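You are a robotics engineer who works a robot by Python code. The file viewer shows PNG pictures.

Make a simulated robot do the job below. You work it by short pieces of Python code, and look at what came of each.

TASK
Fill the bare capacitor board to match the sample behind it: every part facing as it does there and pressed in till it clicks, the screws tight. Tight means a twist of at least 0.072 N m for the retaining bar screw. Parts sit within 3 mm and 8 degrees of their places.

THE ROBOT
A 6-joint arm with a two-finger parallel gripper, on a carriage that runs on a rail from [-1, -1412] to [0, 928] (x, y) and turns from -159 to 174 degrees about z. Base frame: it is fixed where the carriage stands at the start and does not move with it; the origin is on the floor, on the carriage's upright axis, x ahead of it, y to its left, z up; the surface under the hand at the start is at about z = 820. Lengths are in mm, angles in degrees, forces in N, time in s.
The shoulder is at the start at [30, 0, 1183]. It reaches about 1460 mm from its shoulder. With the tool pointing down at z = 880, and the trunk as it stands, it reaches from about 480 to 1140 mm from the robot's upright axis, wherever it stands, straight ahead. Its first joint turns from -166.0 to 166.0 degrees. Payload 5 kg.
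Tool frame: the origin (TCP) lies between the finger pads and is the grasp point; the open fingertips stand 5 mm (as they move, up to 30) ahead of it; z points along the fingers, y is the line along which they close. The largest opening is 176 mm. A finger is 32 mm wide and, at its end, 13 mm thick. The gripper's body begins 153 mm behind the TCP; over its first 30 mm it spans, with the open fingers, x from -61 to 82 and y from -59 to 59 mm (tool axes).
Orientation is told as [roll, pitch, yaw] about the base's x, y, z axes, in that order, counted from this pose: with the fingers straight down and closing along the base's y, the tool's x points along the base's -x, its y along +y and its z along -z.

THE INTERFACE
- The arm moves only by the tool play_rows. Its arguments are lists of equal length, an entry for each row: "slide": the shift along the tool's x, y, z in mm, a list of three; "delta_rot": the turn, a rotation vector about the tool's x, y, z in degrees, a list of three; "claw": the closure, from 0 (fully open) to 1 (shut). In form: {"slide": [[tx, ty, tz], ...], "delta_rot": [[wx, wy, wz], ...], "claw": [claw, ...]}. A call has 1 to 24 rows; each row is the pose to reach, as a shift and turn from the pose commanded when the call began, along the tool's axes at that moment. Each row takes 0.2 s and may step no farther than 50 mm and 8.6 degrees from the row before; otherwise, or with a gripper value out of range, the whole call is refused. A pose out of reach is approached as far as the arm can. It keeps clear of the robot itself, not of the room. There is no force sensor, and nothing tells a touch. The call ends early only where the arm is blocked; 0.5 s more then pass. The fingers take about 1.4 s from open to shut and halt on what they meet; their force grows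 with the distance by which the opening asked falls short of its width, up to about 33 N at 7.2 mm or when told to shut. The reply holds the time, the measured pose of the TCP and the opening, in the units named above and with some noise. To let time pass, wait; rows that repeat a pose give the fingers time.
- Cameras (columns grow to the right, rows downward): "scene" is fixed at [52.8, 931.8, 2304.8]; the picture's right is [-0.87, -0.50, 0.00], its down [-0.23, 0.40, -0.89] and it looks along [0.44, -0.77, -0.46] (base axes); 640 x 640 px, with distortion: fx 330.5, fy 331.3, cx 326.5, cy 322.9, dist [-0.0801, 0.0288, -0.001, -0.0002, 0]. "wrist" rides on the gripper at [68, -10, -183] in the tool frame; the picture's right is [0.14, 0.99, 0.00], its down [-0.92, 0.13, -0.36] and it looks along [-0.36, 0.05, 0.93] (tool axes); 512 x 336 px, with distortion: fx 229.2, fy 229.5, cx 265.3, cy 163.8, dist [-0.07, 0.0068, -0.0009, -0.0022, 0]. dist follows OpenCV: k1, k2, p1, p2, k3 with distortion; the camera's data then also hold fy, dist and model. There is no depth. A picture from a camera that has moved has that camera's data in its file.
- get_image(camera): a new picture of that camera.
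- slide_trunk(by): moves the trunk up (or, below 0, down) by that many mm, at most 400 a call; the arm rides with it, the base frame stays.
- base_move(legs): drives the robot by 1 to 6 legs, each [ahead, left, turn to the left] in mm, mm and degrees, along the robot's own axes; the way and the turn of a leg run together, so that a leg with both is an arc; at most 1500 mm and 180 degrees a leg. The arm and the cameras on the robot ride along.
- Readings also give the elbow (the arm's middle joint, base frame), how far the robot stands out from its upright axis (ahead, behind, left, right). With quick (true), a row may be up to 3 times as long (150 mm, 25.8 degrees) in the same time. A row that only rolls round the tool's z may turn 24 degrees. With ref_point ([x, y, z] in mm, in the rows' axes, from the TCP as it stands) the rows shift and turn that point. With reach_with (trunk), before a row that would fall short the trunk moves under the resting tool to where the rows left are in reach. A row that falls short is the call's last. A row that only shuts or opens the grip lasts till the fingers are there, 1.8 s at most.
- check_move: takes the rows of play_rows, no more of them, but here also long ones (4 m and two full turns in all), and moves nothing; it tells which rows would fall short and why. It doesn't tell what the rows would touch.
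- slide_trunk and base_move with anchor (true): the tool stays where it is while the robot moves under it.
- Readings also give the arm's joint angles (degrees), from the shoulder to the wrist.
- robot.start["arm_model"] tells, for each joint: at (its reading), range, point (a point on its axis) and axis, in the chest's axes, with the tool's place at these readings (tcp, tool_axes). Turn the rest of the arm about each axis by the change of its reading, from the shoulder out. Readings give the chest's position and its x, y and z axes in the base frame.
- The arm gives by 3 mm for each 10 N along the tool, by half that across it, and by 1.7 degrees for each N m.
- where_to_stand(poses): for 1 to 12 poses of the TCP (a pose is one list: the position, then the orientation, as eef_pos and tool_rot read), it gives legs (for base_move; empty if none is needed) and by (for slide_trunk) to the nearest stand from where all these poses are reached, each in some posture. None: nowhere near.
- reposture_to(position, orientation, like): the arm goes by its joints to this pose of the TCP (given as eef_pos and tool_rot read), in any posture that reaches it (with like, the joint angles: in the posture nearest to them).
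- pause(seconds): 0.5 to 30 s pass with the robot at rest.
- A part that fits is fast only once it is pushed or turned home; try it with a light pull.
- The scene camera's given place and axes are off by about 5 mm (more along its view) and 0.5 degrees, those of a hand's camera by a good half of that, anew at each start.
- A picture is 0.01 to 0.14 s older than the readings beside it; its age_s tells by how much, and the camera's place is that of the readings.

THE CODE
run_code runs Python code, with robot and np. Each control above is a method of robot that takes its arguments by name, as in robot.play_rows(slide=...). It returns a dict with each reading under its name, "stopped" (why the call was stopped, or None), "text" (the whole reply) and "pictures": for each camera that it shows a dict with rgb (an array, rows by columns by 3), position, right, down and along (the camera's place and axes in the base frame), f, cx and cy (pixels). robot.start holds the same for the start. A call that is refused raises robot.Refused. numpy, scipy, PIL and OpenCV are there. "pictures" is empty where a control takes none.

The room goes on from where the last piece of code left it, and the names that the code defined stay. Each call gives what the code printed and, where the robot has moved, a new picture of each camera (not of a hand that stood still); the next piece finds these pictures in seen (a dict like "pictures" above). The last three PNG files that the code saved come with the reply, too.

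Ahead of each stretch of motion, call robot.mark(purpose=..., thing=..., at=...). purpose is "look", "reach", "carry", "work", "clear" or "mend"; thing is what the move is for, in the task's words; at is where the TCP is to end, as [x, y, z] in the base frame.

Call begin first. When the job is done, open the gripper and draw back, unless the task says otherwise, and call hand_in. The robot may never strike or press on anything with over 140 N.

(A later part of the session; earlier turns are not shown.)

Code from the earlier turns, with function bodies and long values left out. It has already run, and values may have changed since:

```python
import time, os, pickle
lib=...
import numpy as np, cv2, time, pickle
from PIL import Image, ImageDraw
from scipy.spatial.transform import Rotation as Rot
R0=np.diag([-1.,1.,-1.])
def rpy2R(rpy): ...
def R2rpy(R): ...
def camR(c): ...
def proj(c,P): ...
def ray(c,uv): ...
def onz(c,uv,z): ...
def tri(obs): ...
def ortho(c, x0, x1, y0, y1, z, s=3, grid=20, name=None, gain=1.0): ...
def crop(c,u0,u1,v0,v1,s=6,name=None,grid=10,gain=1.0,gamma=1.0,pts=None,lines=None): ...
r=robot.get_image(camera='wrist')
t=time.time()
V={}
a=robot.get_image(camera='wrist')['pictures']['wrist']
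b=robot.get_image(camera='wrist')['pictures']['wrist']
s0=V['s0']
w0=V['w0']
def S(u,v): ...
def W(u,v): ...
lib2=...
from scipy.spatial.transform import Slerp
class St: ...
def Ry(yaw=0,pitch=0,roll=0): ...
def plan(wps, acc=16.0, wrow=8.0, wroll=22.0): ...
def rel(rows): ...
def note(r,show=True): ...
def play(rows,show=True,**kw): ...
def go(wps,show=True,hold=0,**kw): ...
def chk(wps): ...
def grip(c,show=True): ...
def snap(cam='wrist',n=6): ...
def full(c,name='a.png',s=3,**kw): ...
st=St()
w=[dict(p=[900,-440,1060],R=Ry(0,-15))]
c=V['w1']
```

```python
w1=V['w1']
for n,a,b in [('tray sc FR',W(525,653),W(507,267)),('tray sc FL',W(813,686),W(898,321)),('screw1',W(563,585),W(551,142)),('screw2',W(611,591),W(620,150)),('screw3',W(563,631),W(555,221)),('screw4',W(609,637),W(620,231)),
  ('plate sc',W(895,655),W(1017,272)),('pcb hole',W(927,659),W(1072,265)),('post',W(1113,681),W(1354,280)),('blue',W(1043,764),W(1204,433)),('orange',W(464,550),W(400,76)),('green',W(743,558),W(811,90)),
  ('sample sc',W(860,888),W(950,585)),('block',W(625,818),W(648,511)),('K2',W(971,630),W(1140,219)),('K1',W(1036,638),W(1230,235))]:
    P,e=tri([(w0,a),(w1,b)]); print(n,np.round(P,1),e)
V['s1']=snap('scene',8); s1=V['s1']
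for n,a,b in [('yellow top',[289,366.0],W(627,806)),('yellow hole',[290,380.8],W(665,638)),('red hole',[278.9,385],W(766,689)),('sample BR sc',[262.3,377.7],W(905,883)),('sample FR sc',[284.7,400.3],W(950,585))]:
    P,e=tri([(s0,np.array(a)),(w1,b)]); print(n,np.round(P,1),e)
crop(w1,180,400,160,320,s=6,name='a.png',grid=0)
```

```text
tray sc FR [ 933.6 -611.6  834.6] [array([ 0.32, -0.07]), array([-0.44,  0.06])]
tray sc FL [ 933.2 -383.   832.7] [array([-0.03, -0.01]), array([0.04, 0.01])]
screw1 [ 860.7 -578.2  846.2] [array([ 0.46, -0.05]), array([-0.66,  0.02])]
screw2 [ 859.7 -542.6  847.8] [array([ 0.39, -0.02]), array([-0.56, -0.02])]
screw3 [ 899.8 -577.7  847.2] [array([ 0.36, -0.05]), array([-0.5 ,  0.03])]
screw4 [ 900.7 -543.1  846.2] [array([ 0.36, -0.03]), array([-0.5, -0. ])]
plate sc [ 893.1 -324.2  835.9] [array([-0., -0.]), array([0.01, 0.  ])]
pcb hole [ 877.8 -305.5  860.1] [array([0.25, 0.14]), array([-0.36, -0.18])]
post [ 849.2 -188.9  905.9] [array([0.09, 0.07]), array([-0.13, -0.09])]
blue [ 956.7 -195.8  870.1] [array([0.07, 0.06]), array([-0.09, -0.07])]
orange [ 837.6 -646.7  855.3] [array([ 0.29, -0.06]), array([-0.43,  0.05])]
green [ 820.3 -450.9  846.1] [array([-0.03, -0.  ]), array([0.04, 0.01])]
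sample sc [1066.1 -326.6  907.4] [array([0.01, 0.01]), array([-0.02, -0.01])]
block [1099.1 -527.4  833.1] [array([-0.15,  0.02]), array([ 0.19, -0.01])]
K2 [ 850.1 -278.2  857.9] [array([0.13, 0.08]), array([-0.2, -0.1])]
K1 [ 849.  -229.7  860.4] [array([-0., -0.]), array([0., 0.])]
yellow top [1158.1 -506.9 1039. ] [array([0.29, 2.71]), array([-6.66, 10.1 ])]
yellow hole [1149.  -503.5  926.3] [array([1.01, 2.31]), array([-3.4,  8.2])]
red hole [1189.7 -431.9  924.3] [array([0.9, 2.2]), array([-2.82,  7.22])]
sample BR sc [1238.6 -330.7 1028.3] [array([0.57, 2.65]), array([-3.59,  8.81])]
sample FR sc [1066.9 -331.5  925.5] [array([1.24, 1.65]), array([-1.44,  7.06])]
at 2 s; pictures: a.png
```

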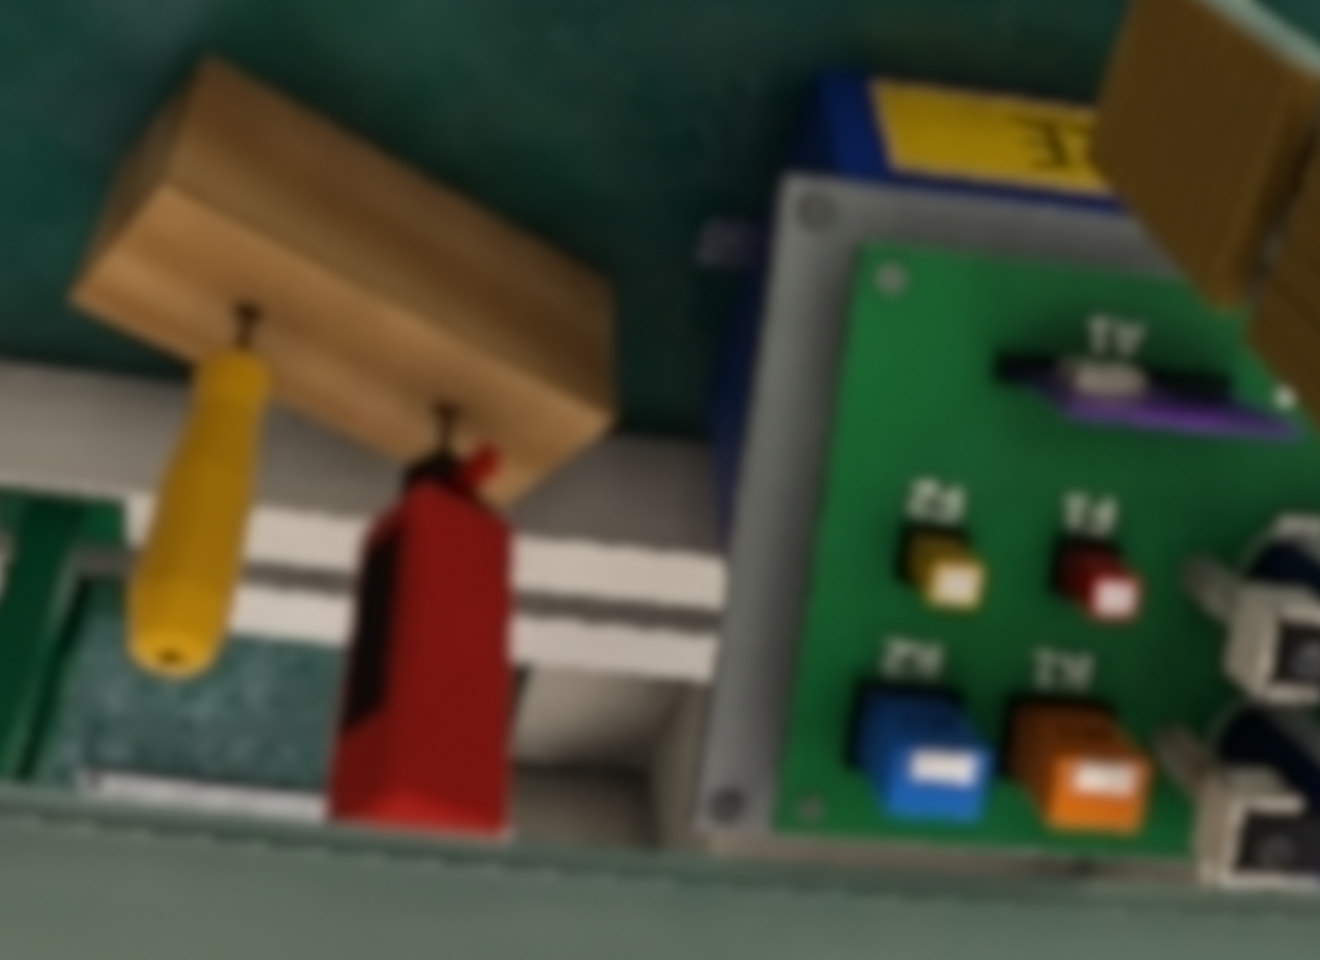

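```python
w=[dict(p=[1120,-125,1092],R=Ry(0,-24))]
chk(w)
robot.mark(purpose='look',thing='sample board',at=[1120,-125,1092])
go(w)
V['w2']=snap(n=10); c=V['w2']; print(c['position'],c['sd'],c['R'].T@(c['position']-c['tcp']))
full(c)
crop(c,130,280,20,200,s=7,name='b.png',grid=0,gamma=.8)
crop(c,260,420,20,200,s=7,name='c.png',grid=0,gamma=.8)
```

```text
12 rows: every row is in reach
t 5.3 cmd [1120. -125. 1092.] [  0. -24.   0.] | meas [1120.2, -125.9, 1091.2] [-0.1, -23.7, 0.0] d [ 0.2 -0.9 -0.8] w 175.9 j [7.5, 49.8, 0.0, 67.0, 4.5, 39.8, -10.4] 
[ 985.8 -135.2 1231.6] [0.00000000e+00 2.84217094e-14 2.27373675e-13] [  66.6315847    -9.6186493  -182.56429965]
at 5 s; pictures: scene, wrist, a.png, b.png, c.png
```

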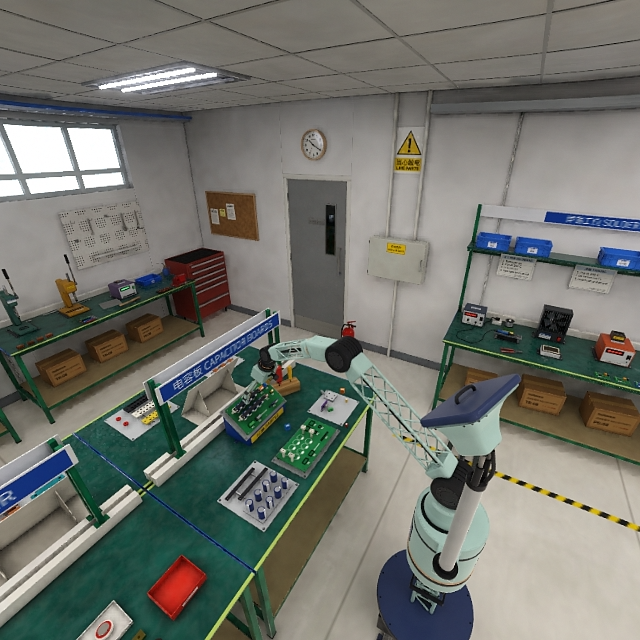

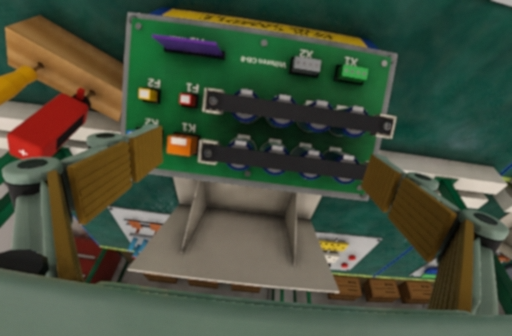

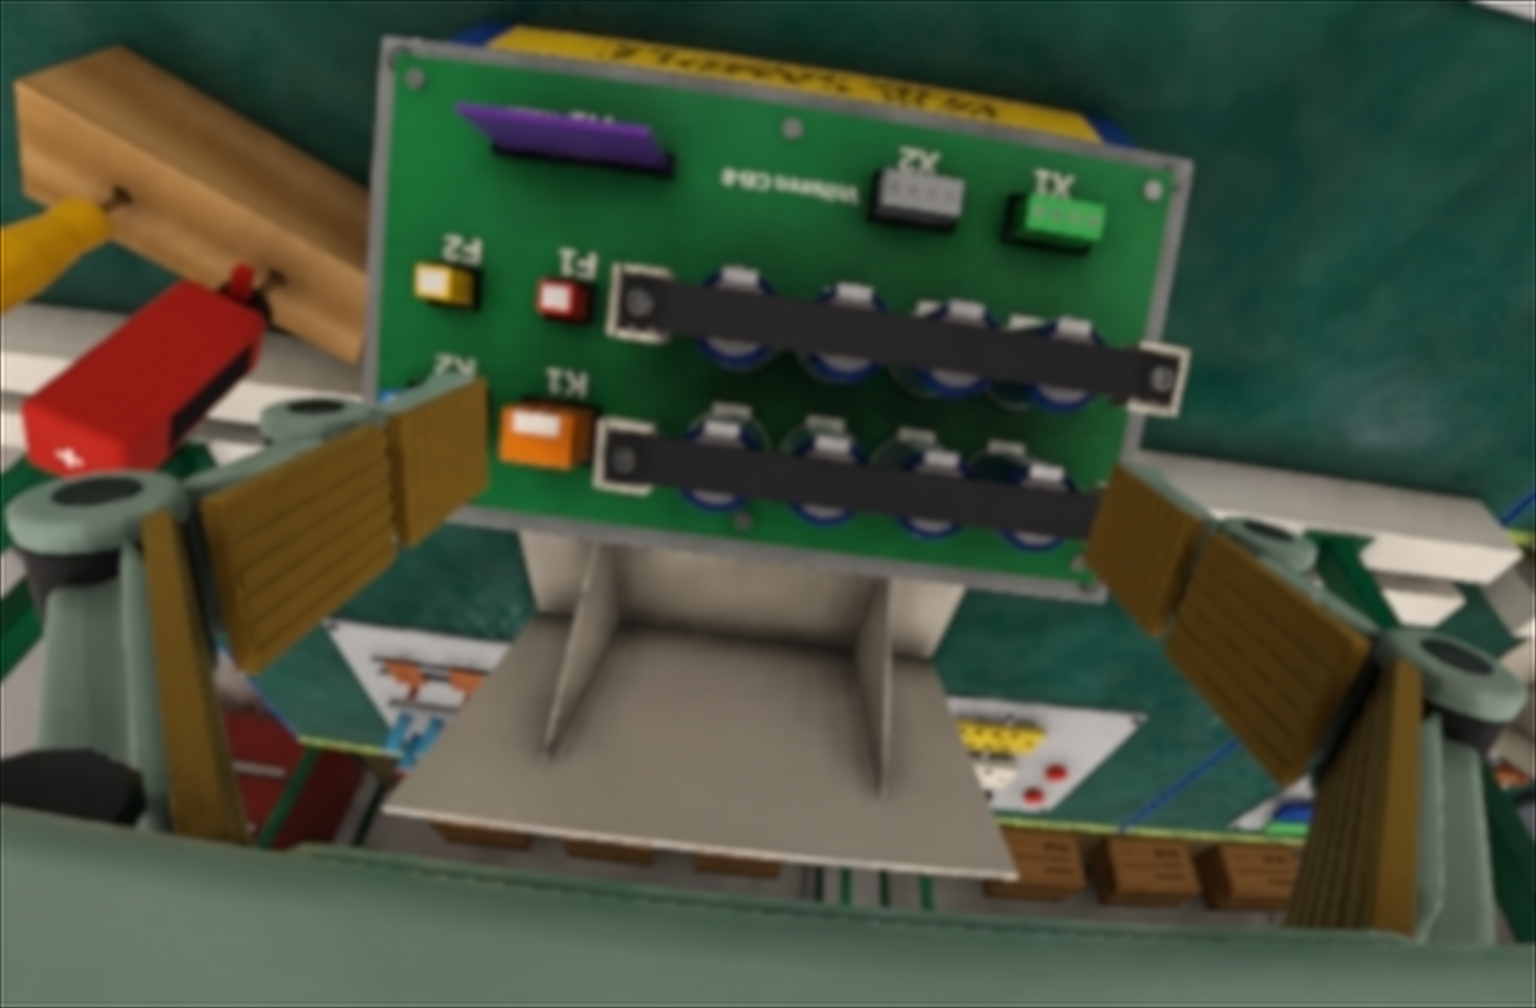

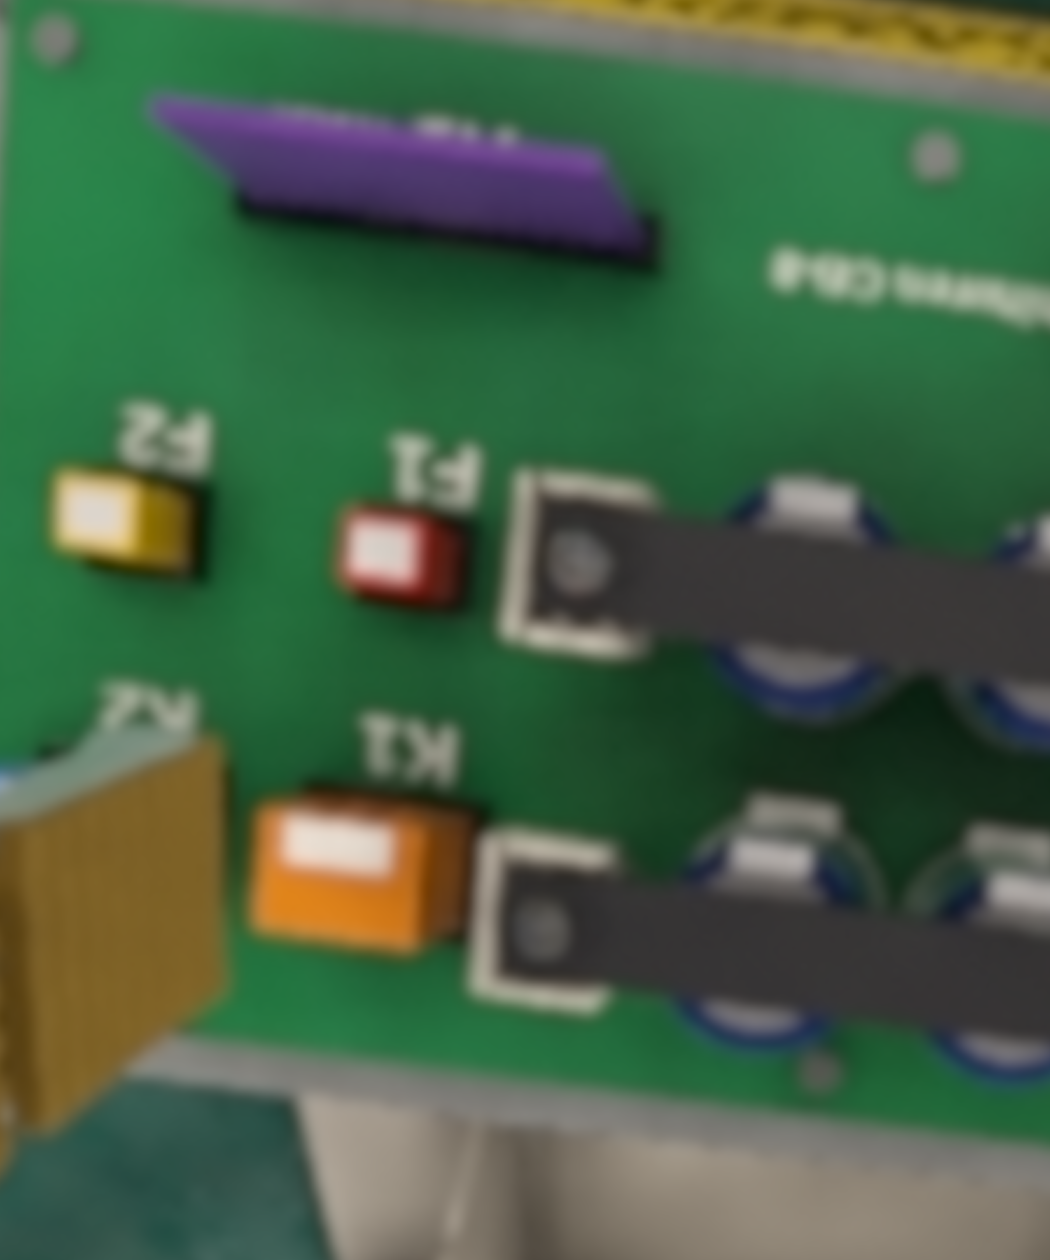

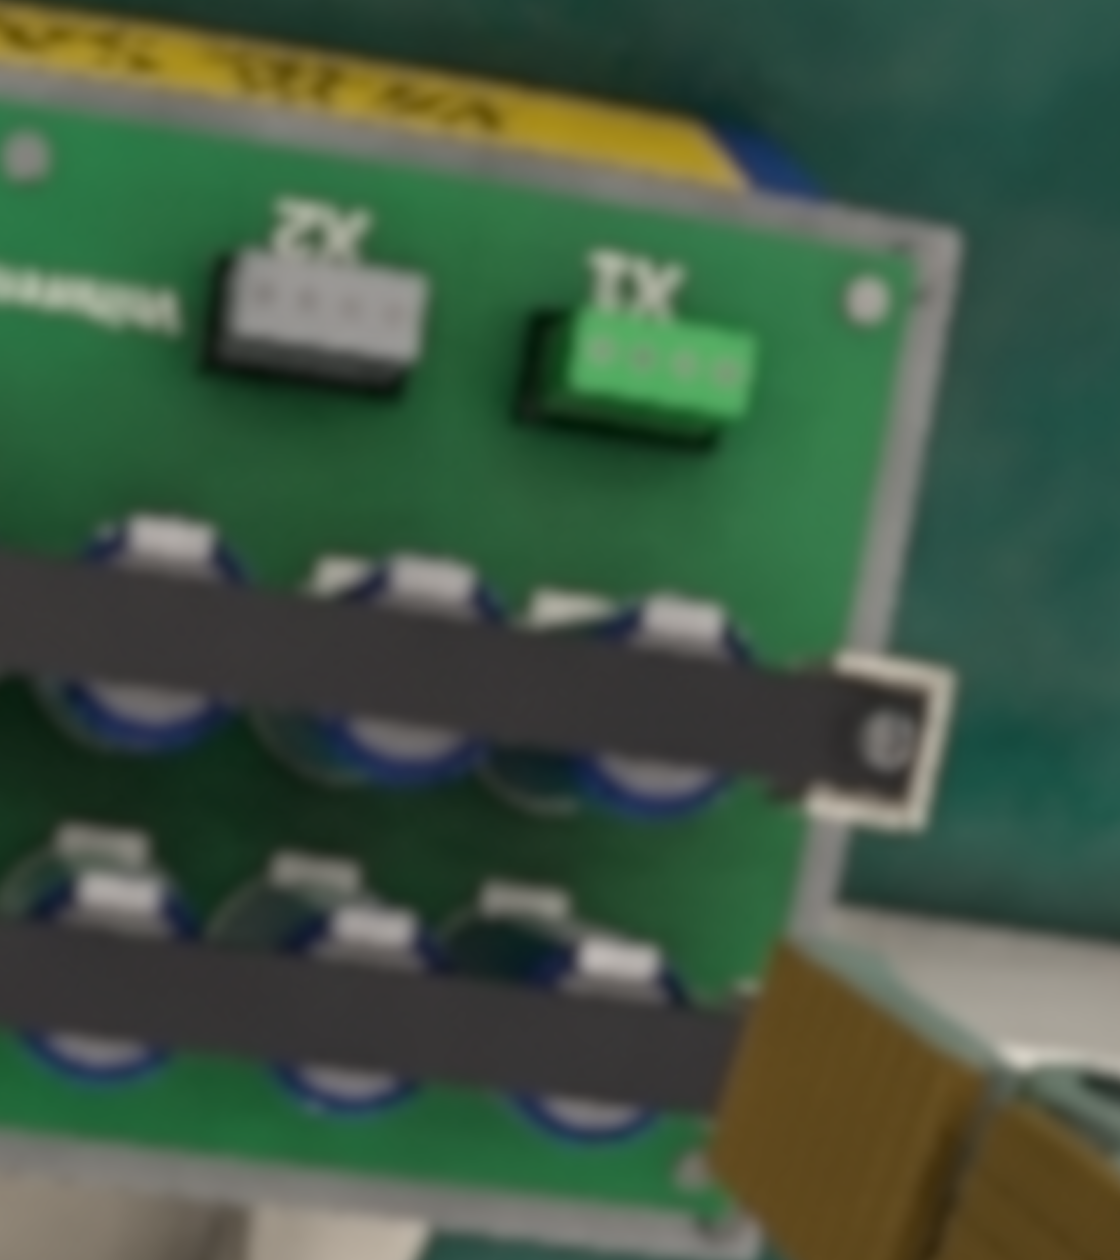

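```python
V['w2']=snap(n=30); c=V['w2']
def sharp(c,sig=0.95,k=0.004):
    im=(np.asarray(c['rgb'],np.float64)/255)
    pad=16; im=np.pad(im,((pad,pad),(pad,pad),(0,0)),mode='reflect')
    H,Wd=im.shape[:2]; fy=np.fft.fftfreq(H)[:,None]; fx=np.fft.fftfreq(Wd)[None]
    G=np.exp(-2*np.pi**2*sig**2*(fx**2+fy**2)); F=G*(1+k)/(G*G+k)
    out=np.stack([np.fft.ifft2(np.fft.fft2(im[...,i])*F).real for i in range(3)],-1)[pad:-pad,pad:-pad]
    d=dict(c); d['rgb']=(out*255).astype(np.float32); return d
def mont(ims,name,cols=None):
    cols=cols or len(ims); w=max(i.width for i in ims); h=max(i.height for i in ims); rows=int(np.ceil(len(ims)/cols))
    M=Image.new('RGB',(cols*w,rows*h))
    for k,i in enumerate(ims): M.paste(i,((k%cols)*w,(k//cols)*h))
    M.save(name)
cs=sharp(c,.9,.01); w1s=sharp(w1,.9,.02)
mont([crop(cs,132,166,78,112,s=14,grid=0),crop(cs,172,206,83,117,s=14,grid=0),crop(cs,195,229,84,118,s=14,grid=0),crop(cs,288,324,48,82,s=14,grid=0),crop(cs,334,370,56,90,s=14,grid=0),crop(cs,368,402,108,142,s=14,grid=0)],'a.png',3)
mont([crop(cs,0,100,60,165,s=8,grid=0),crop(w1s,190,290,200,305,s=8,grid=0)],'b.png')
mont([crop(w1s,165,225,30,120,s=8,grid=0),crop(w1s,235,295,0,90,s=8,grid=0),crop(w1s,320,380,210,300,s=8,grid=0)],'c.png')
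```

```text
at 5 s; pictures: a.png, b.png, c.png
```

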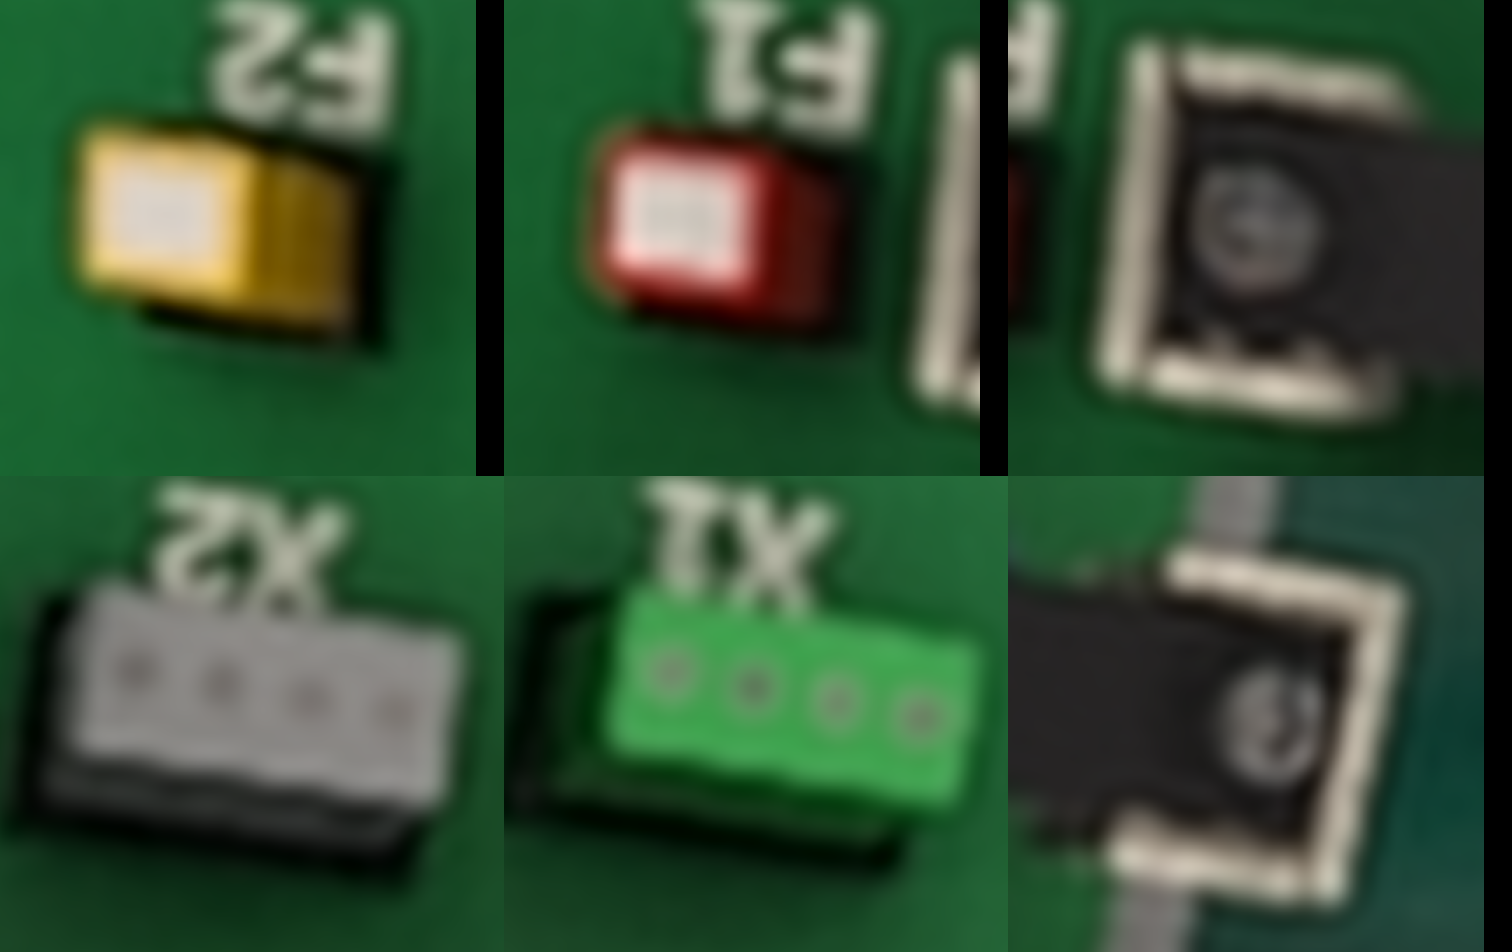

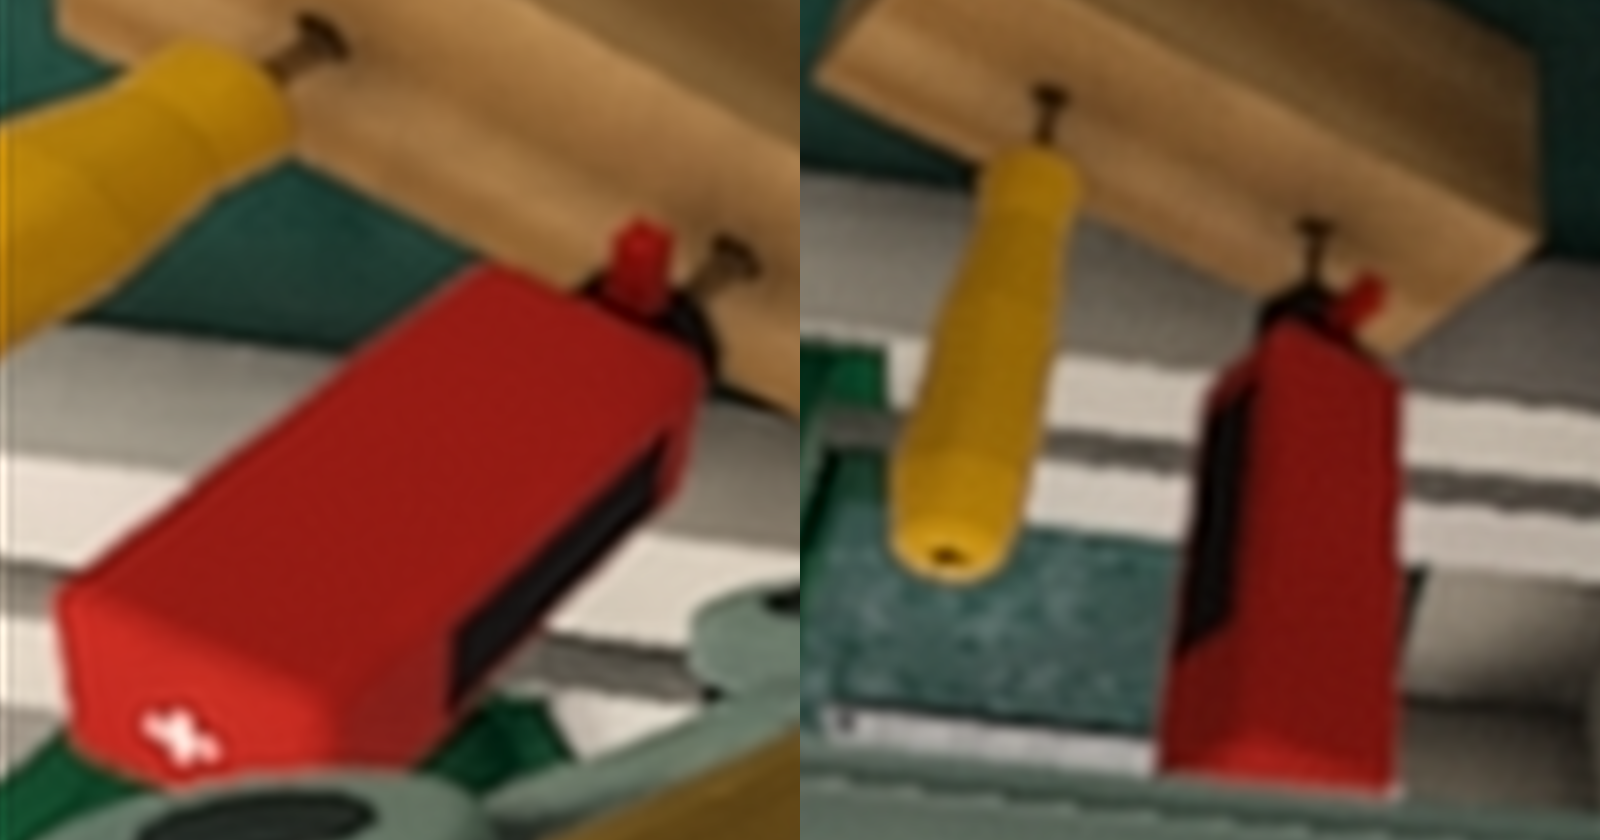

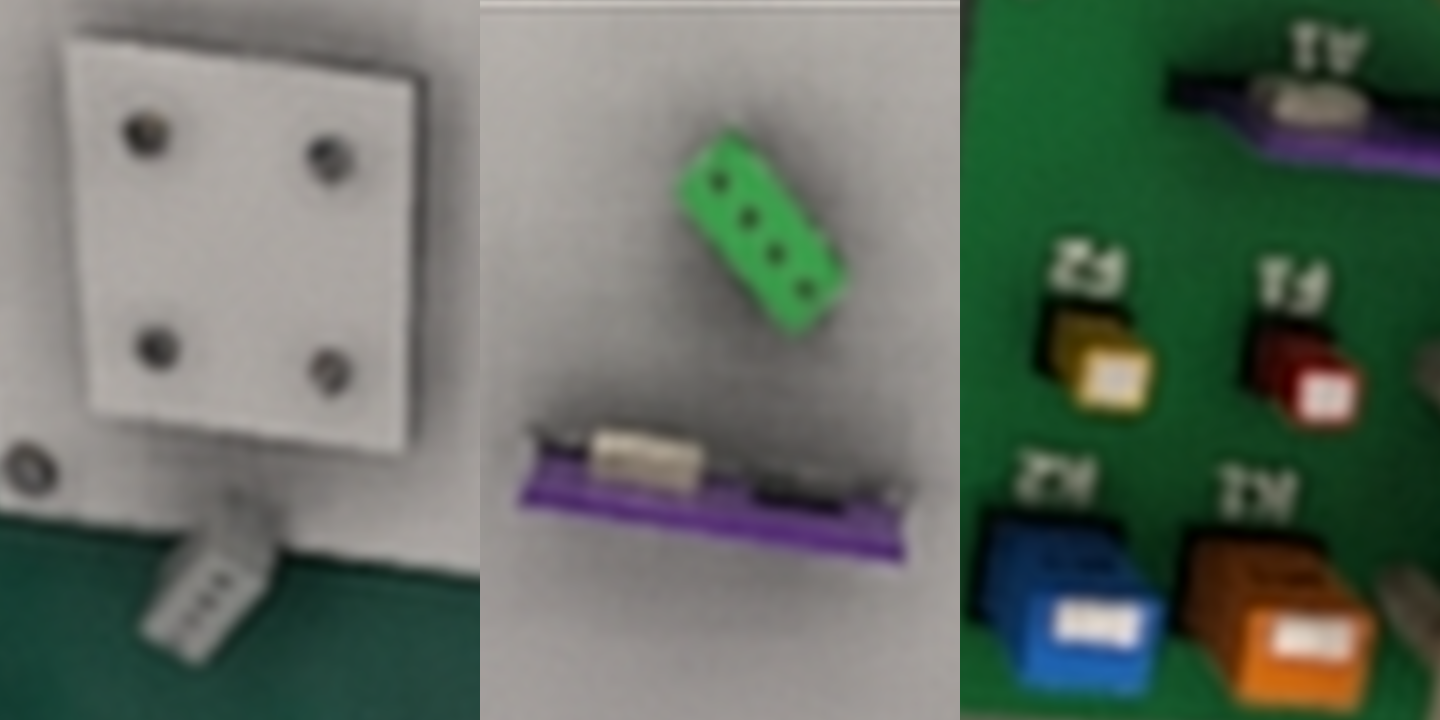

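```python
w=[dict(p=[1020,-80,1070],R=Ry(0,-19),r=60),dict(p=[925,-40,985],R=Ry(0,-13))]
chk(w)
robot.mark(purpose='look',thing='sample connectors and bare board',at=[925,-40,985])
go(w)
V['w3']=snap(n=16); c=V['w3']; print(c['position'],c['sd'],c['R'].T@(c['position']-c['tcp']))
cs=sharp(c,.9,.015)
full(cs)
crop(cs,150,360,200,310,s=7,name='b.png',grid=0,gamma=.8)
```

```text
9 rows: every row is in reach
t 7.5 cmd [925. -40. 985.] [  0. -13.   0.] | meas [926.2, -39.3, 982.6] [-0.1, -13.2, -0.3] d [ 1.2  0.7 -2.4] w 175.9 j [2.7, 42.9, 0.0, 95.6, 1.0, 28.4, -3.3] 
[ 816.8  -48.1 1145.6] [1.13686838e-13 1.42108547e-14 2.27373675e-13] [  69.24202105   -9.69323367 -183.64744415]
at 7 s; pictures: scene, wrist, a.png, b.png
```

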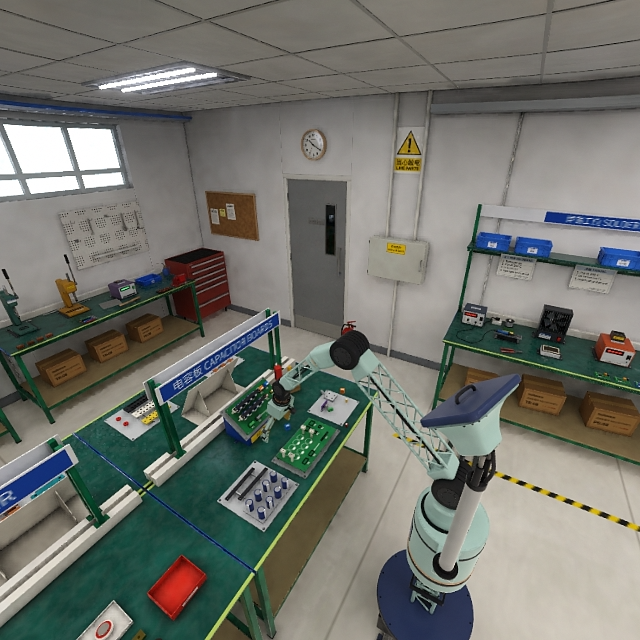

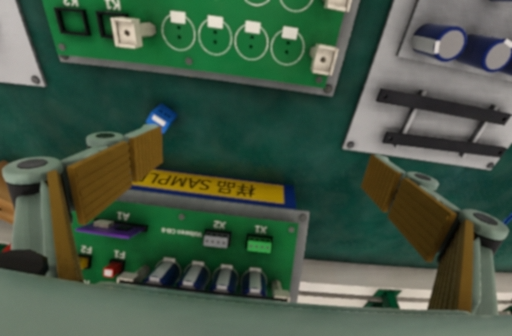

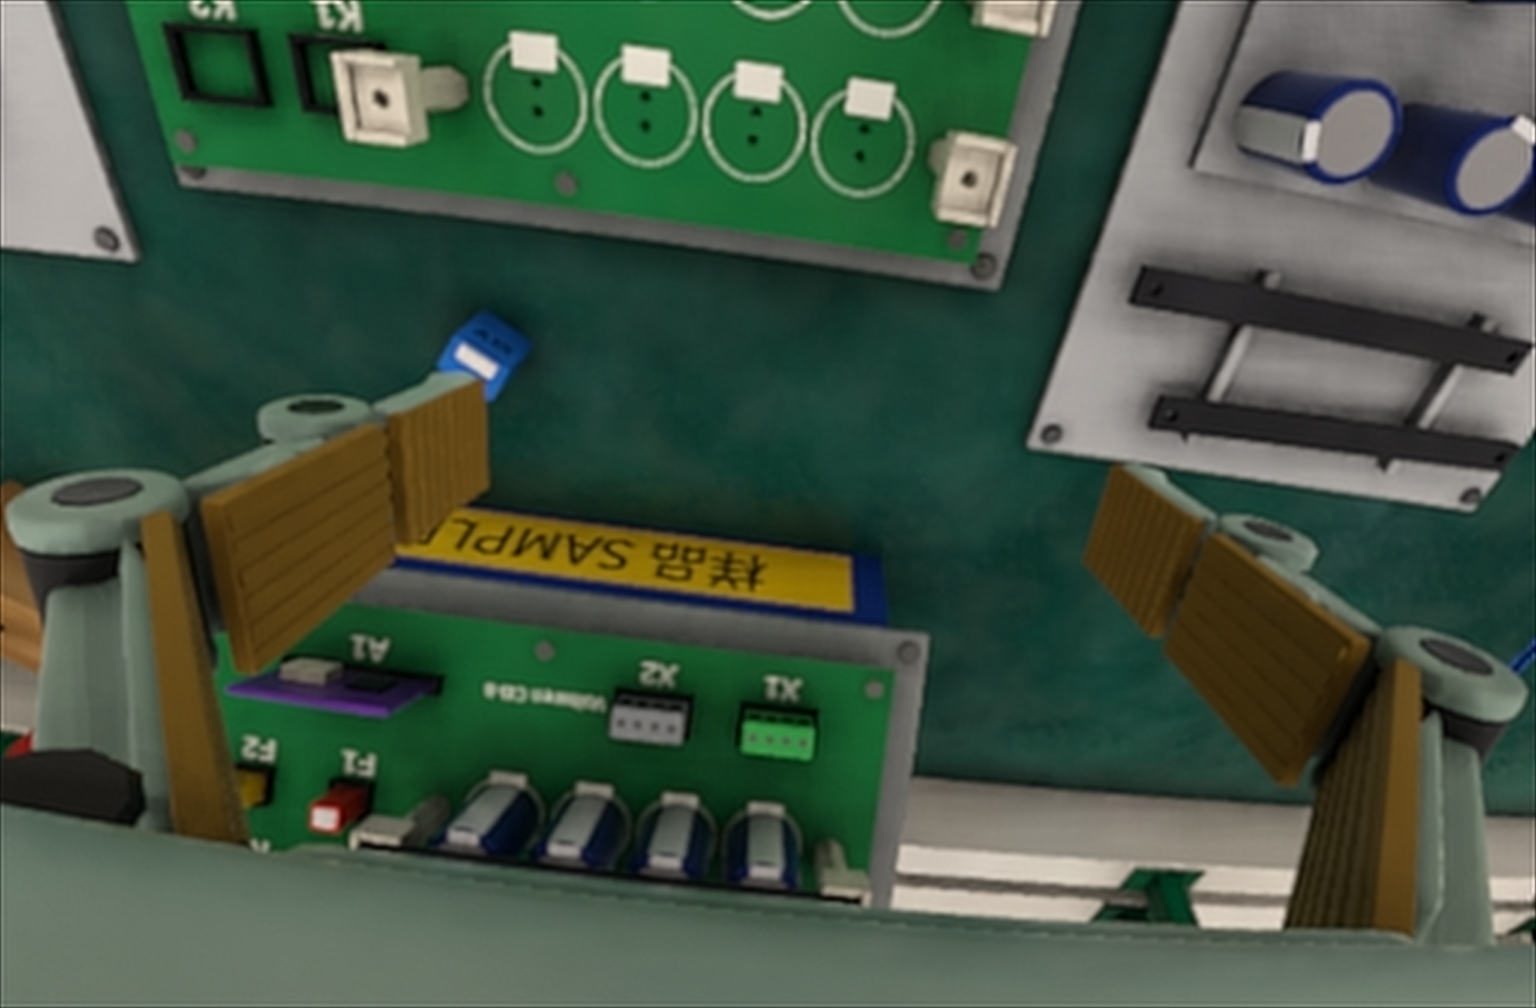

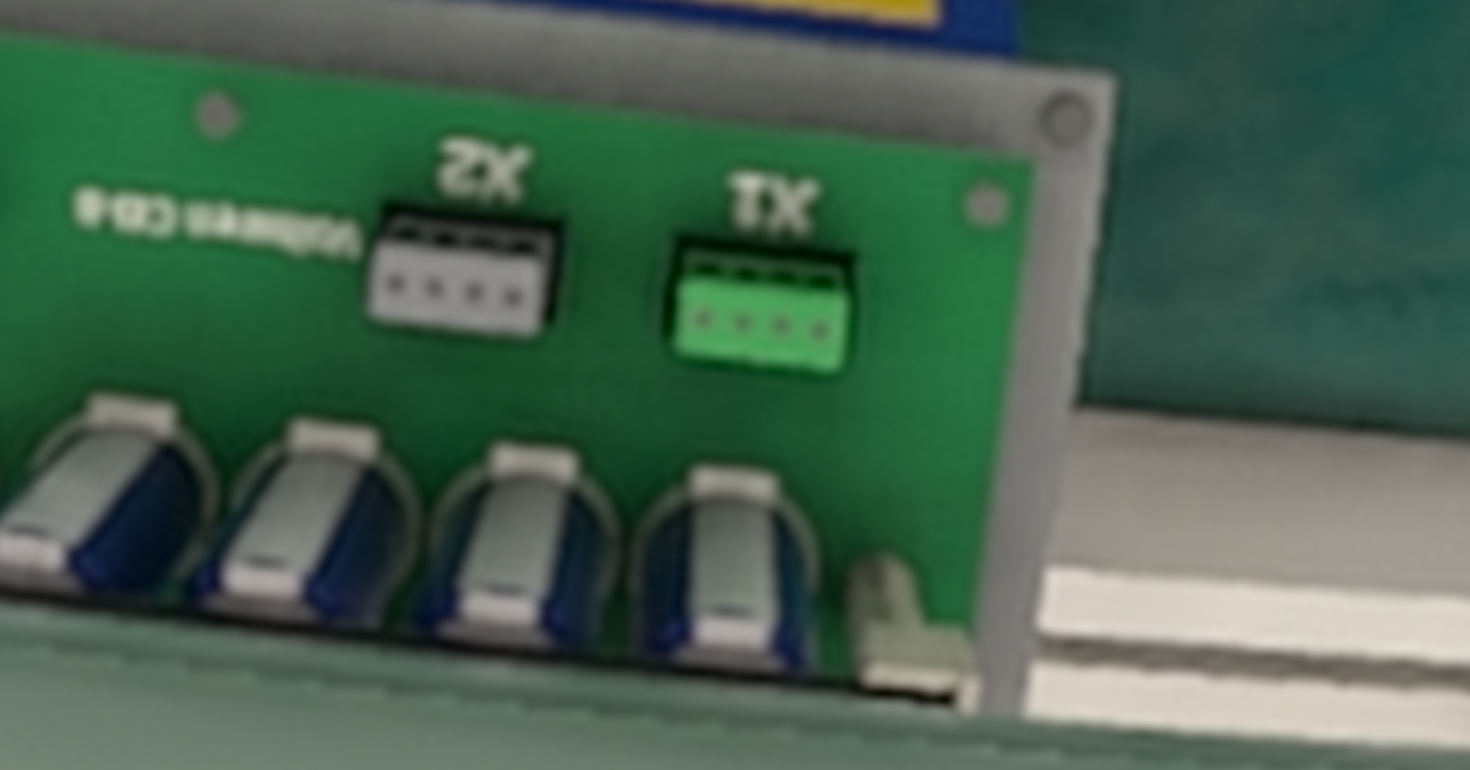

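```python
w=[dict(p=[800,10,1010],R=Ry(-35,0),claw=0.70)]
chk(w)
robot.mark(purpose='reach',thing='capacitor',at=[800,230,1000])
go(w,hold=1)
V['w4']=snap(n=12); c=V['w4']; print(c['position'],c['sd'],c['R'].T@(c['position']-c['tcp']))
cs=sharp(c,.9,.015)
full(cs)
```

```text
8 rows: every row is in reach
t 9.3 cmd [ 800.   10. 1010.] [  0.   0. -35.] | meas [799.3, 8.9, 1006.5] [0.0, -0.5, -35.2] d [-0.7 -1.1 -3.5] w 53.0 j [-0.8, 37.4, 0.0, 102.6, -0.4, 39.6, 36.2] 
[ 736.8   39.8 1189.6] [1.13686838e-13 7.10542736e-15 2.27373675e-13] [  67.2828632  -10.7772424 -183.6941408]
at 9 s; pictures: scene, wrist, a.png
```

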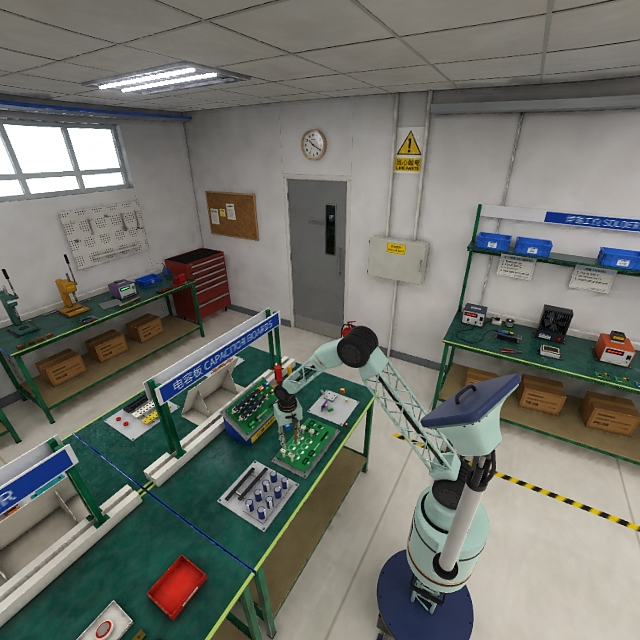

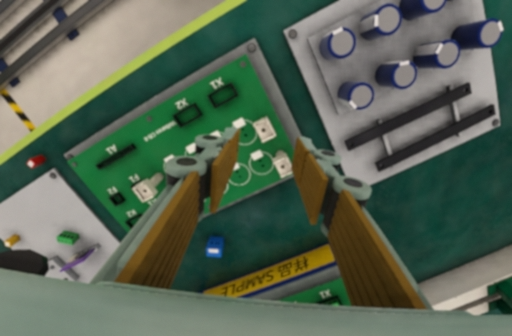

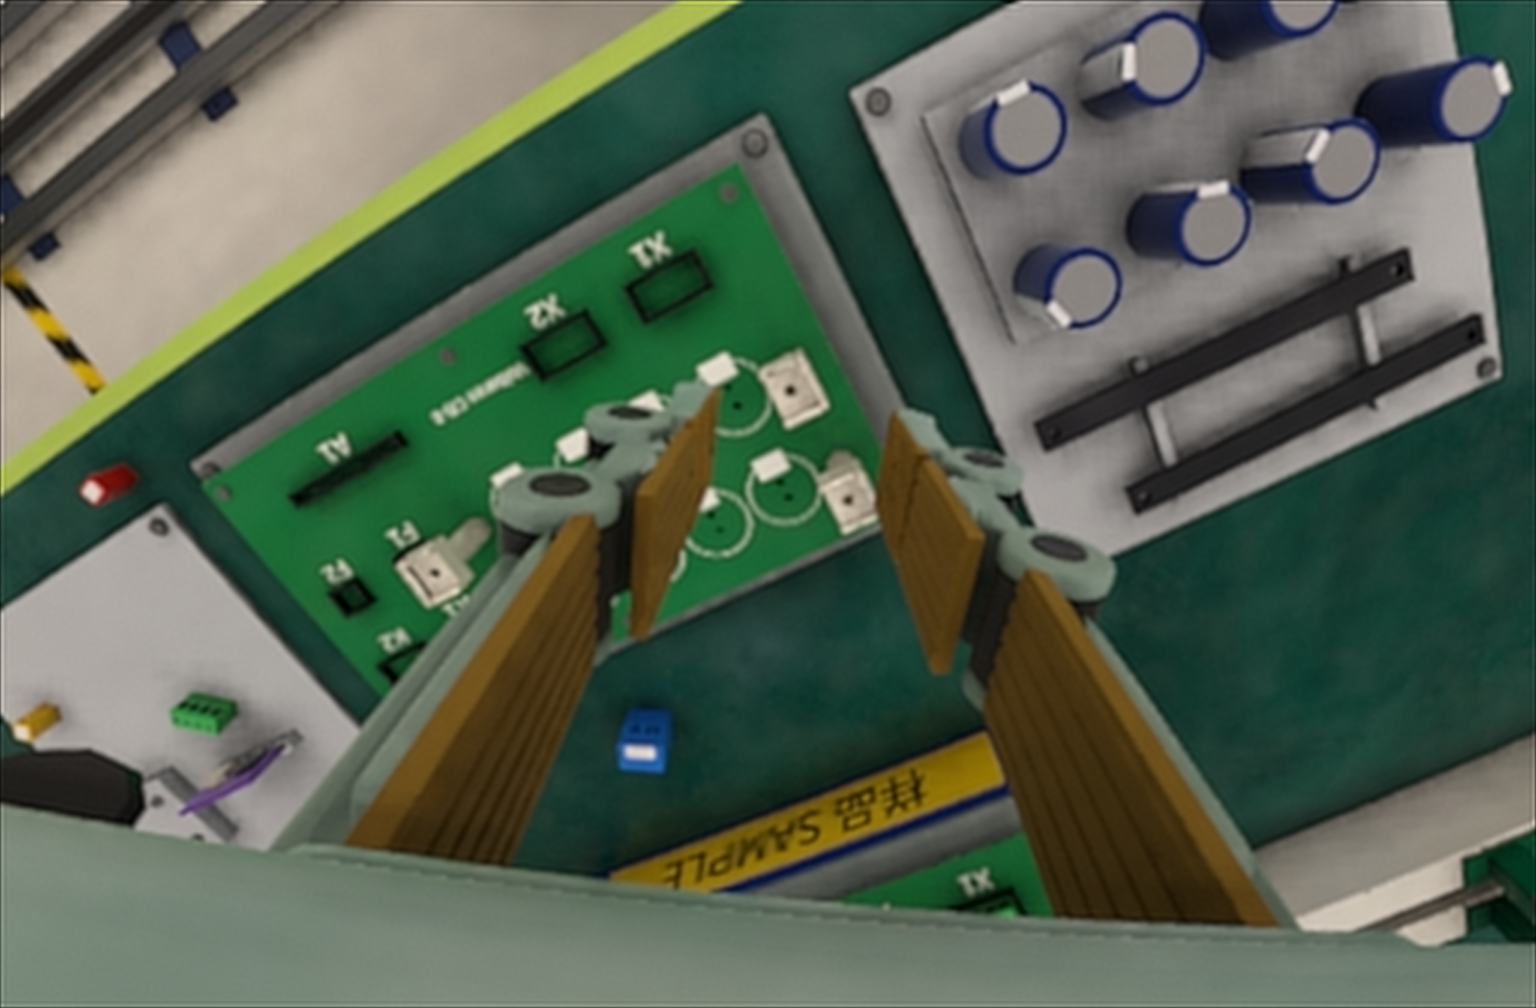

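```python
w3=V['w3']; w4=V['w4']; w2=V['w2']
for n,obs in [('capB4',[(w3,W(1353,130)),(w4,W(1083,287))]),('capB3',[(w3,W(1493,170)),(w4,W(1211,223))]),('post BL',[(w3,W(969,179)),(w4,W(850,499))]),
   ('hole',[(w3,W(860,156)),(w4,W(788,497))]),('hole2',[(w3,W(864,129)),(w4,W(779,478))]),('bar end',[(w3,W(1156,290)),(w4,W(1051,434))]),('bar2 end',[(w3,W(1170,414)),(w4,W(1143,497))]),('bar end b',[(w3,W(1512,357)),(w4,W(1400,268))]),
   ('ctray sc',[(w3,W(1470,496)),(w4,W(1485,368))]),('post BR',[(w3,W(381,99)),(w1,W(1354,280))]),('pcb',[(w3,W(185,141)),(w1,W(1072,265))]),('blue',[(w3,W(476,360)),(w1,W(1204,433)),(w4,W(640,752))])]:
    P,e=tri(obs); print(n,np.round(P,1),e)
ortho(sharp(w4,.9,.015),690,1000,80,380,880,s=4,grid=20,name='a.png')
ortho(sharp(w3,.9,.015),800,920,-320,60,853,s=4,grid=20,name='b.png')
ortho(sharp(w4,.9,.015),690,920,-320,60,853,s=4,grid=20,name='c.png')
```

```text
capB4 [814.4 136.8 888. ] [array([0.33, 1.01]), array([-0.74, -0.42])]
capB3 [815.3 197.5 886.1] [array([0.04, 0.12]), array([-0.09, -0.05])]
post BL [851.1   6.3 901.5] [array([0.57, 1.22]), array([-0.85, -0.44])]
hole [855.4 -27.7 852.1] [array([0.27, 0.5 ]), array([-0.36, -0.16])]
hole2 [845.8 -27.7 846.6] [array([0.09, 0.17]), array([-0.12, -0.05])]
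bar end [888.6 110.3 848.5] [array([0.05, 0.16]), array([-0.12, -0.08])]
bar2 end [947.6 144.9 845. ] [array([0.16, 0.54]), array([-0.42, -0.32])]
bar end b [890.4 306.2 843.1] [array([0.22, 0.66]), array([-0.62, -0.37])]
ctray sc [974.1 354.3 831.8] [array([0.14, 0.44]), array([-0.43, -0.29])]
post BR [ 849.8 -187.   904. ] [array([-0.01, -0.21]), array([-0.06,  0.13])]
pcb [ 879.6 -303.   855.5] [array([-0.03, -0.35]), array([-0.08,  0.26])]
blue [ 962.3 -187.2  858.4] [array([0.62, 0.37]), array([-0.02, -0.1 ]), array([-0.45,  0.08])]
at 9 s; pictures: a.png, b.png, c.png
```

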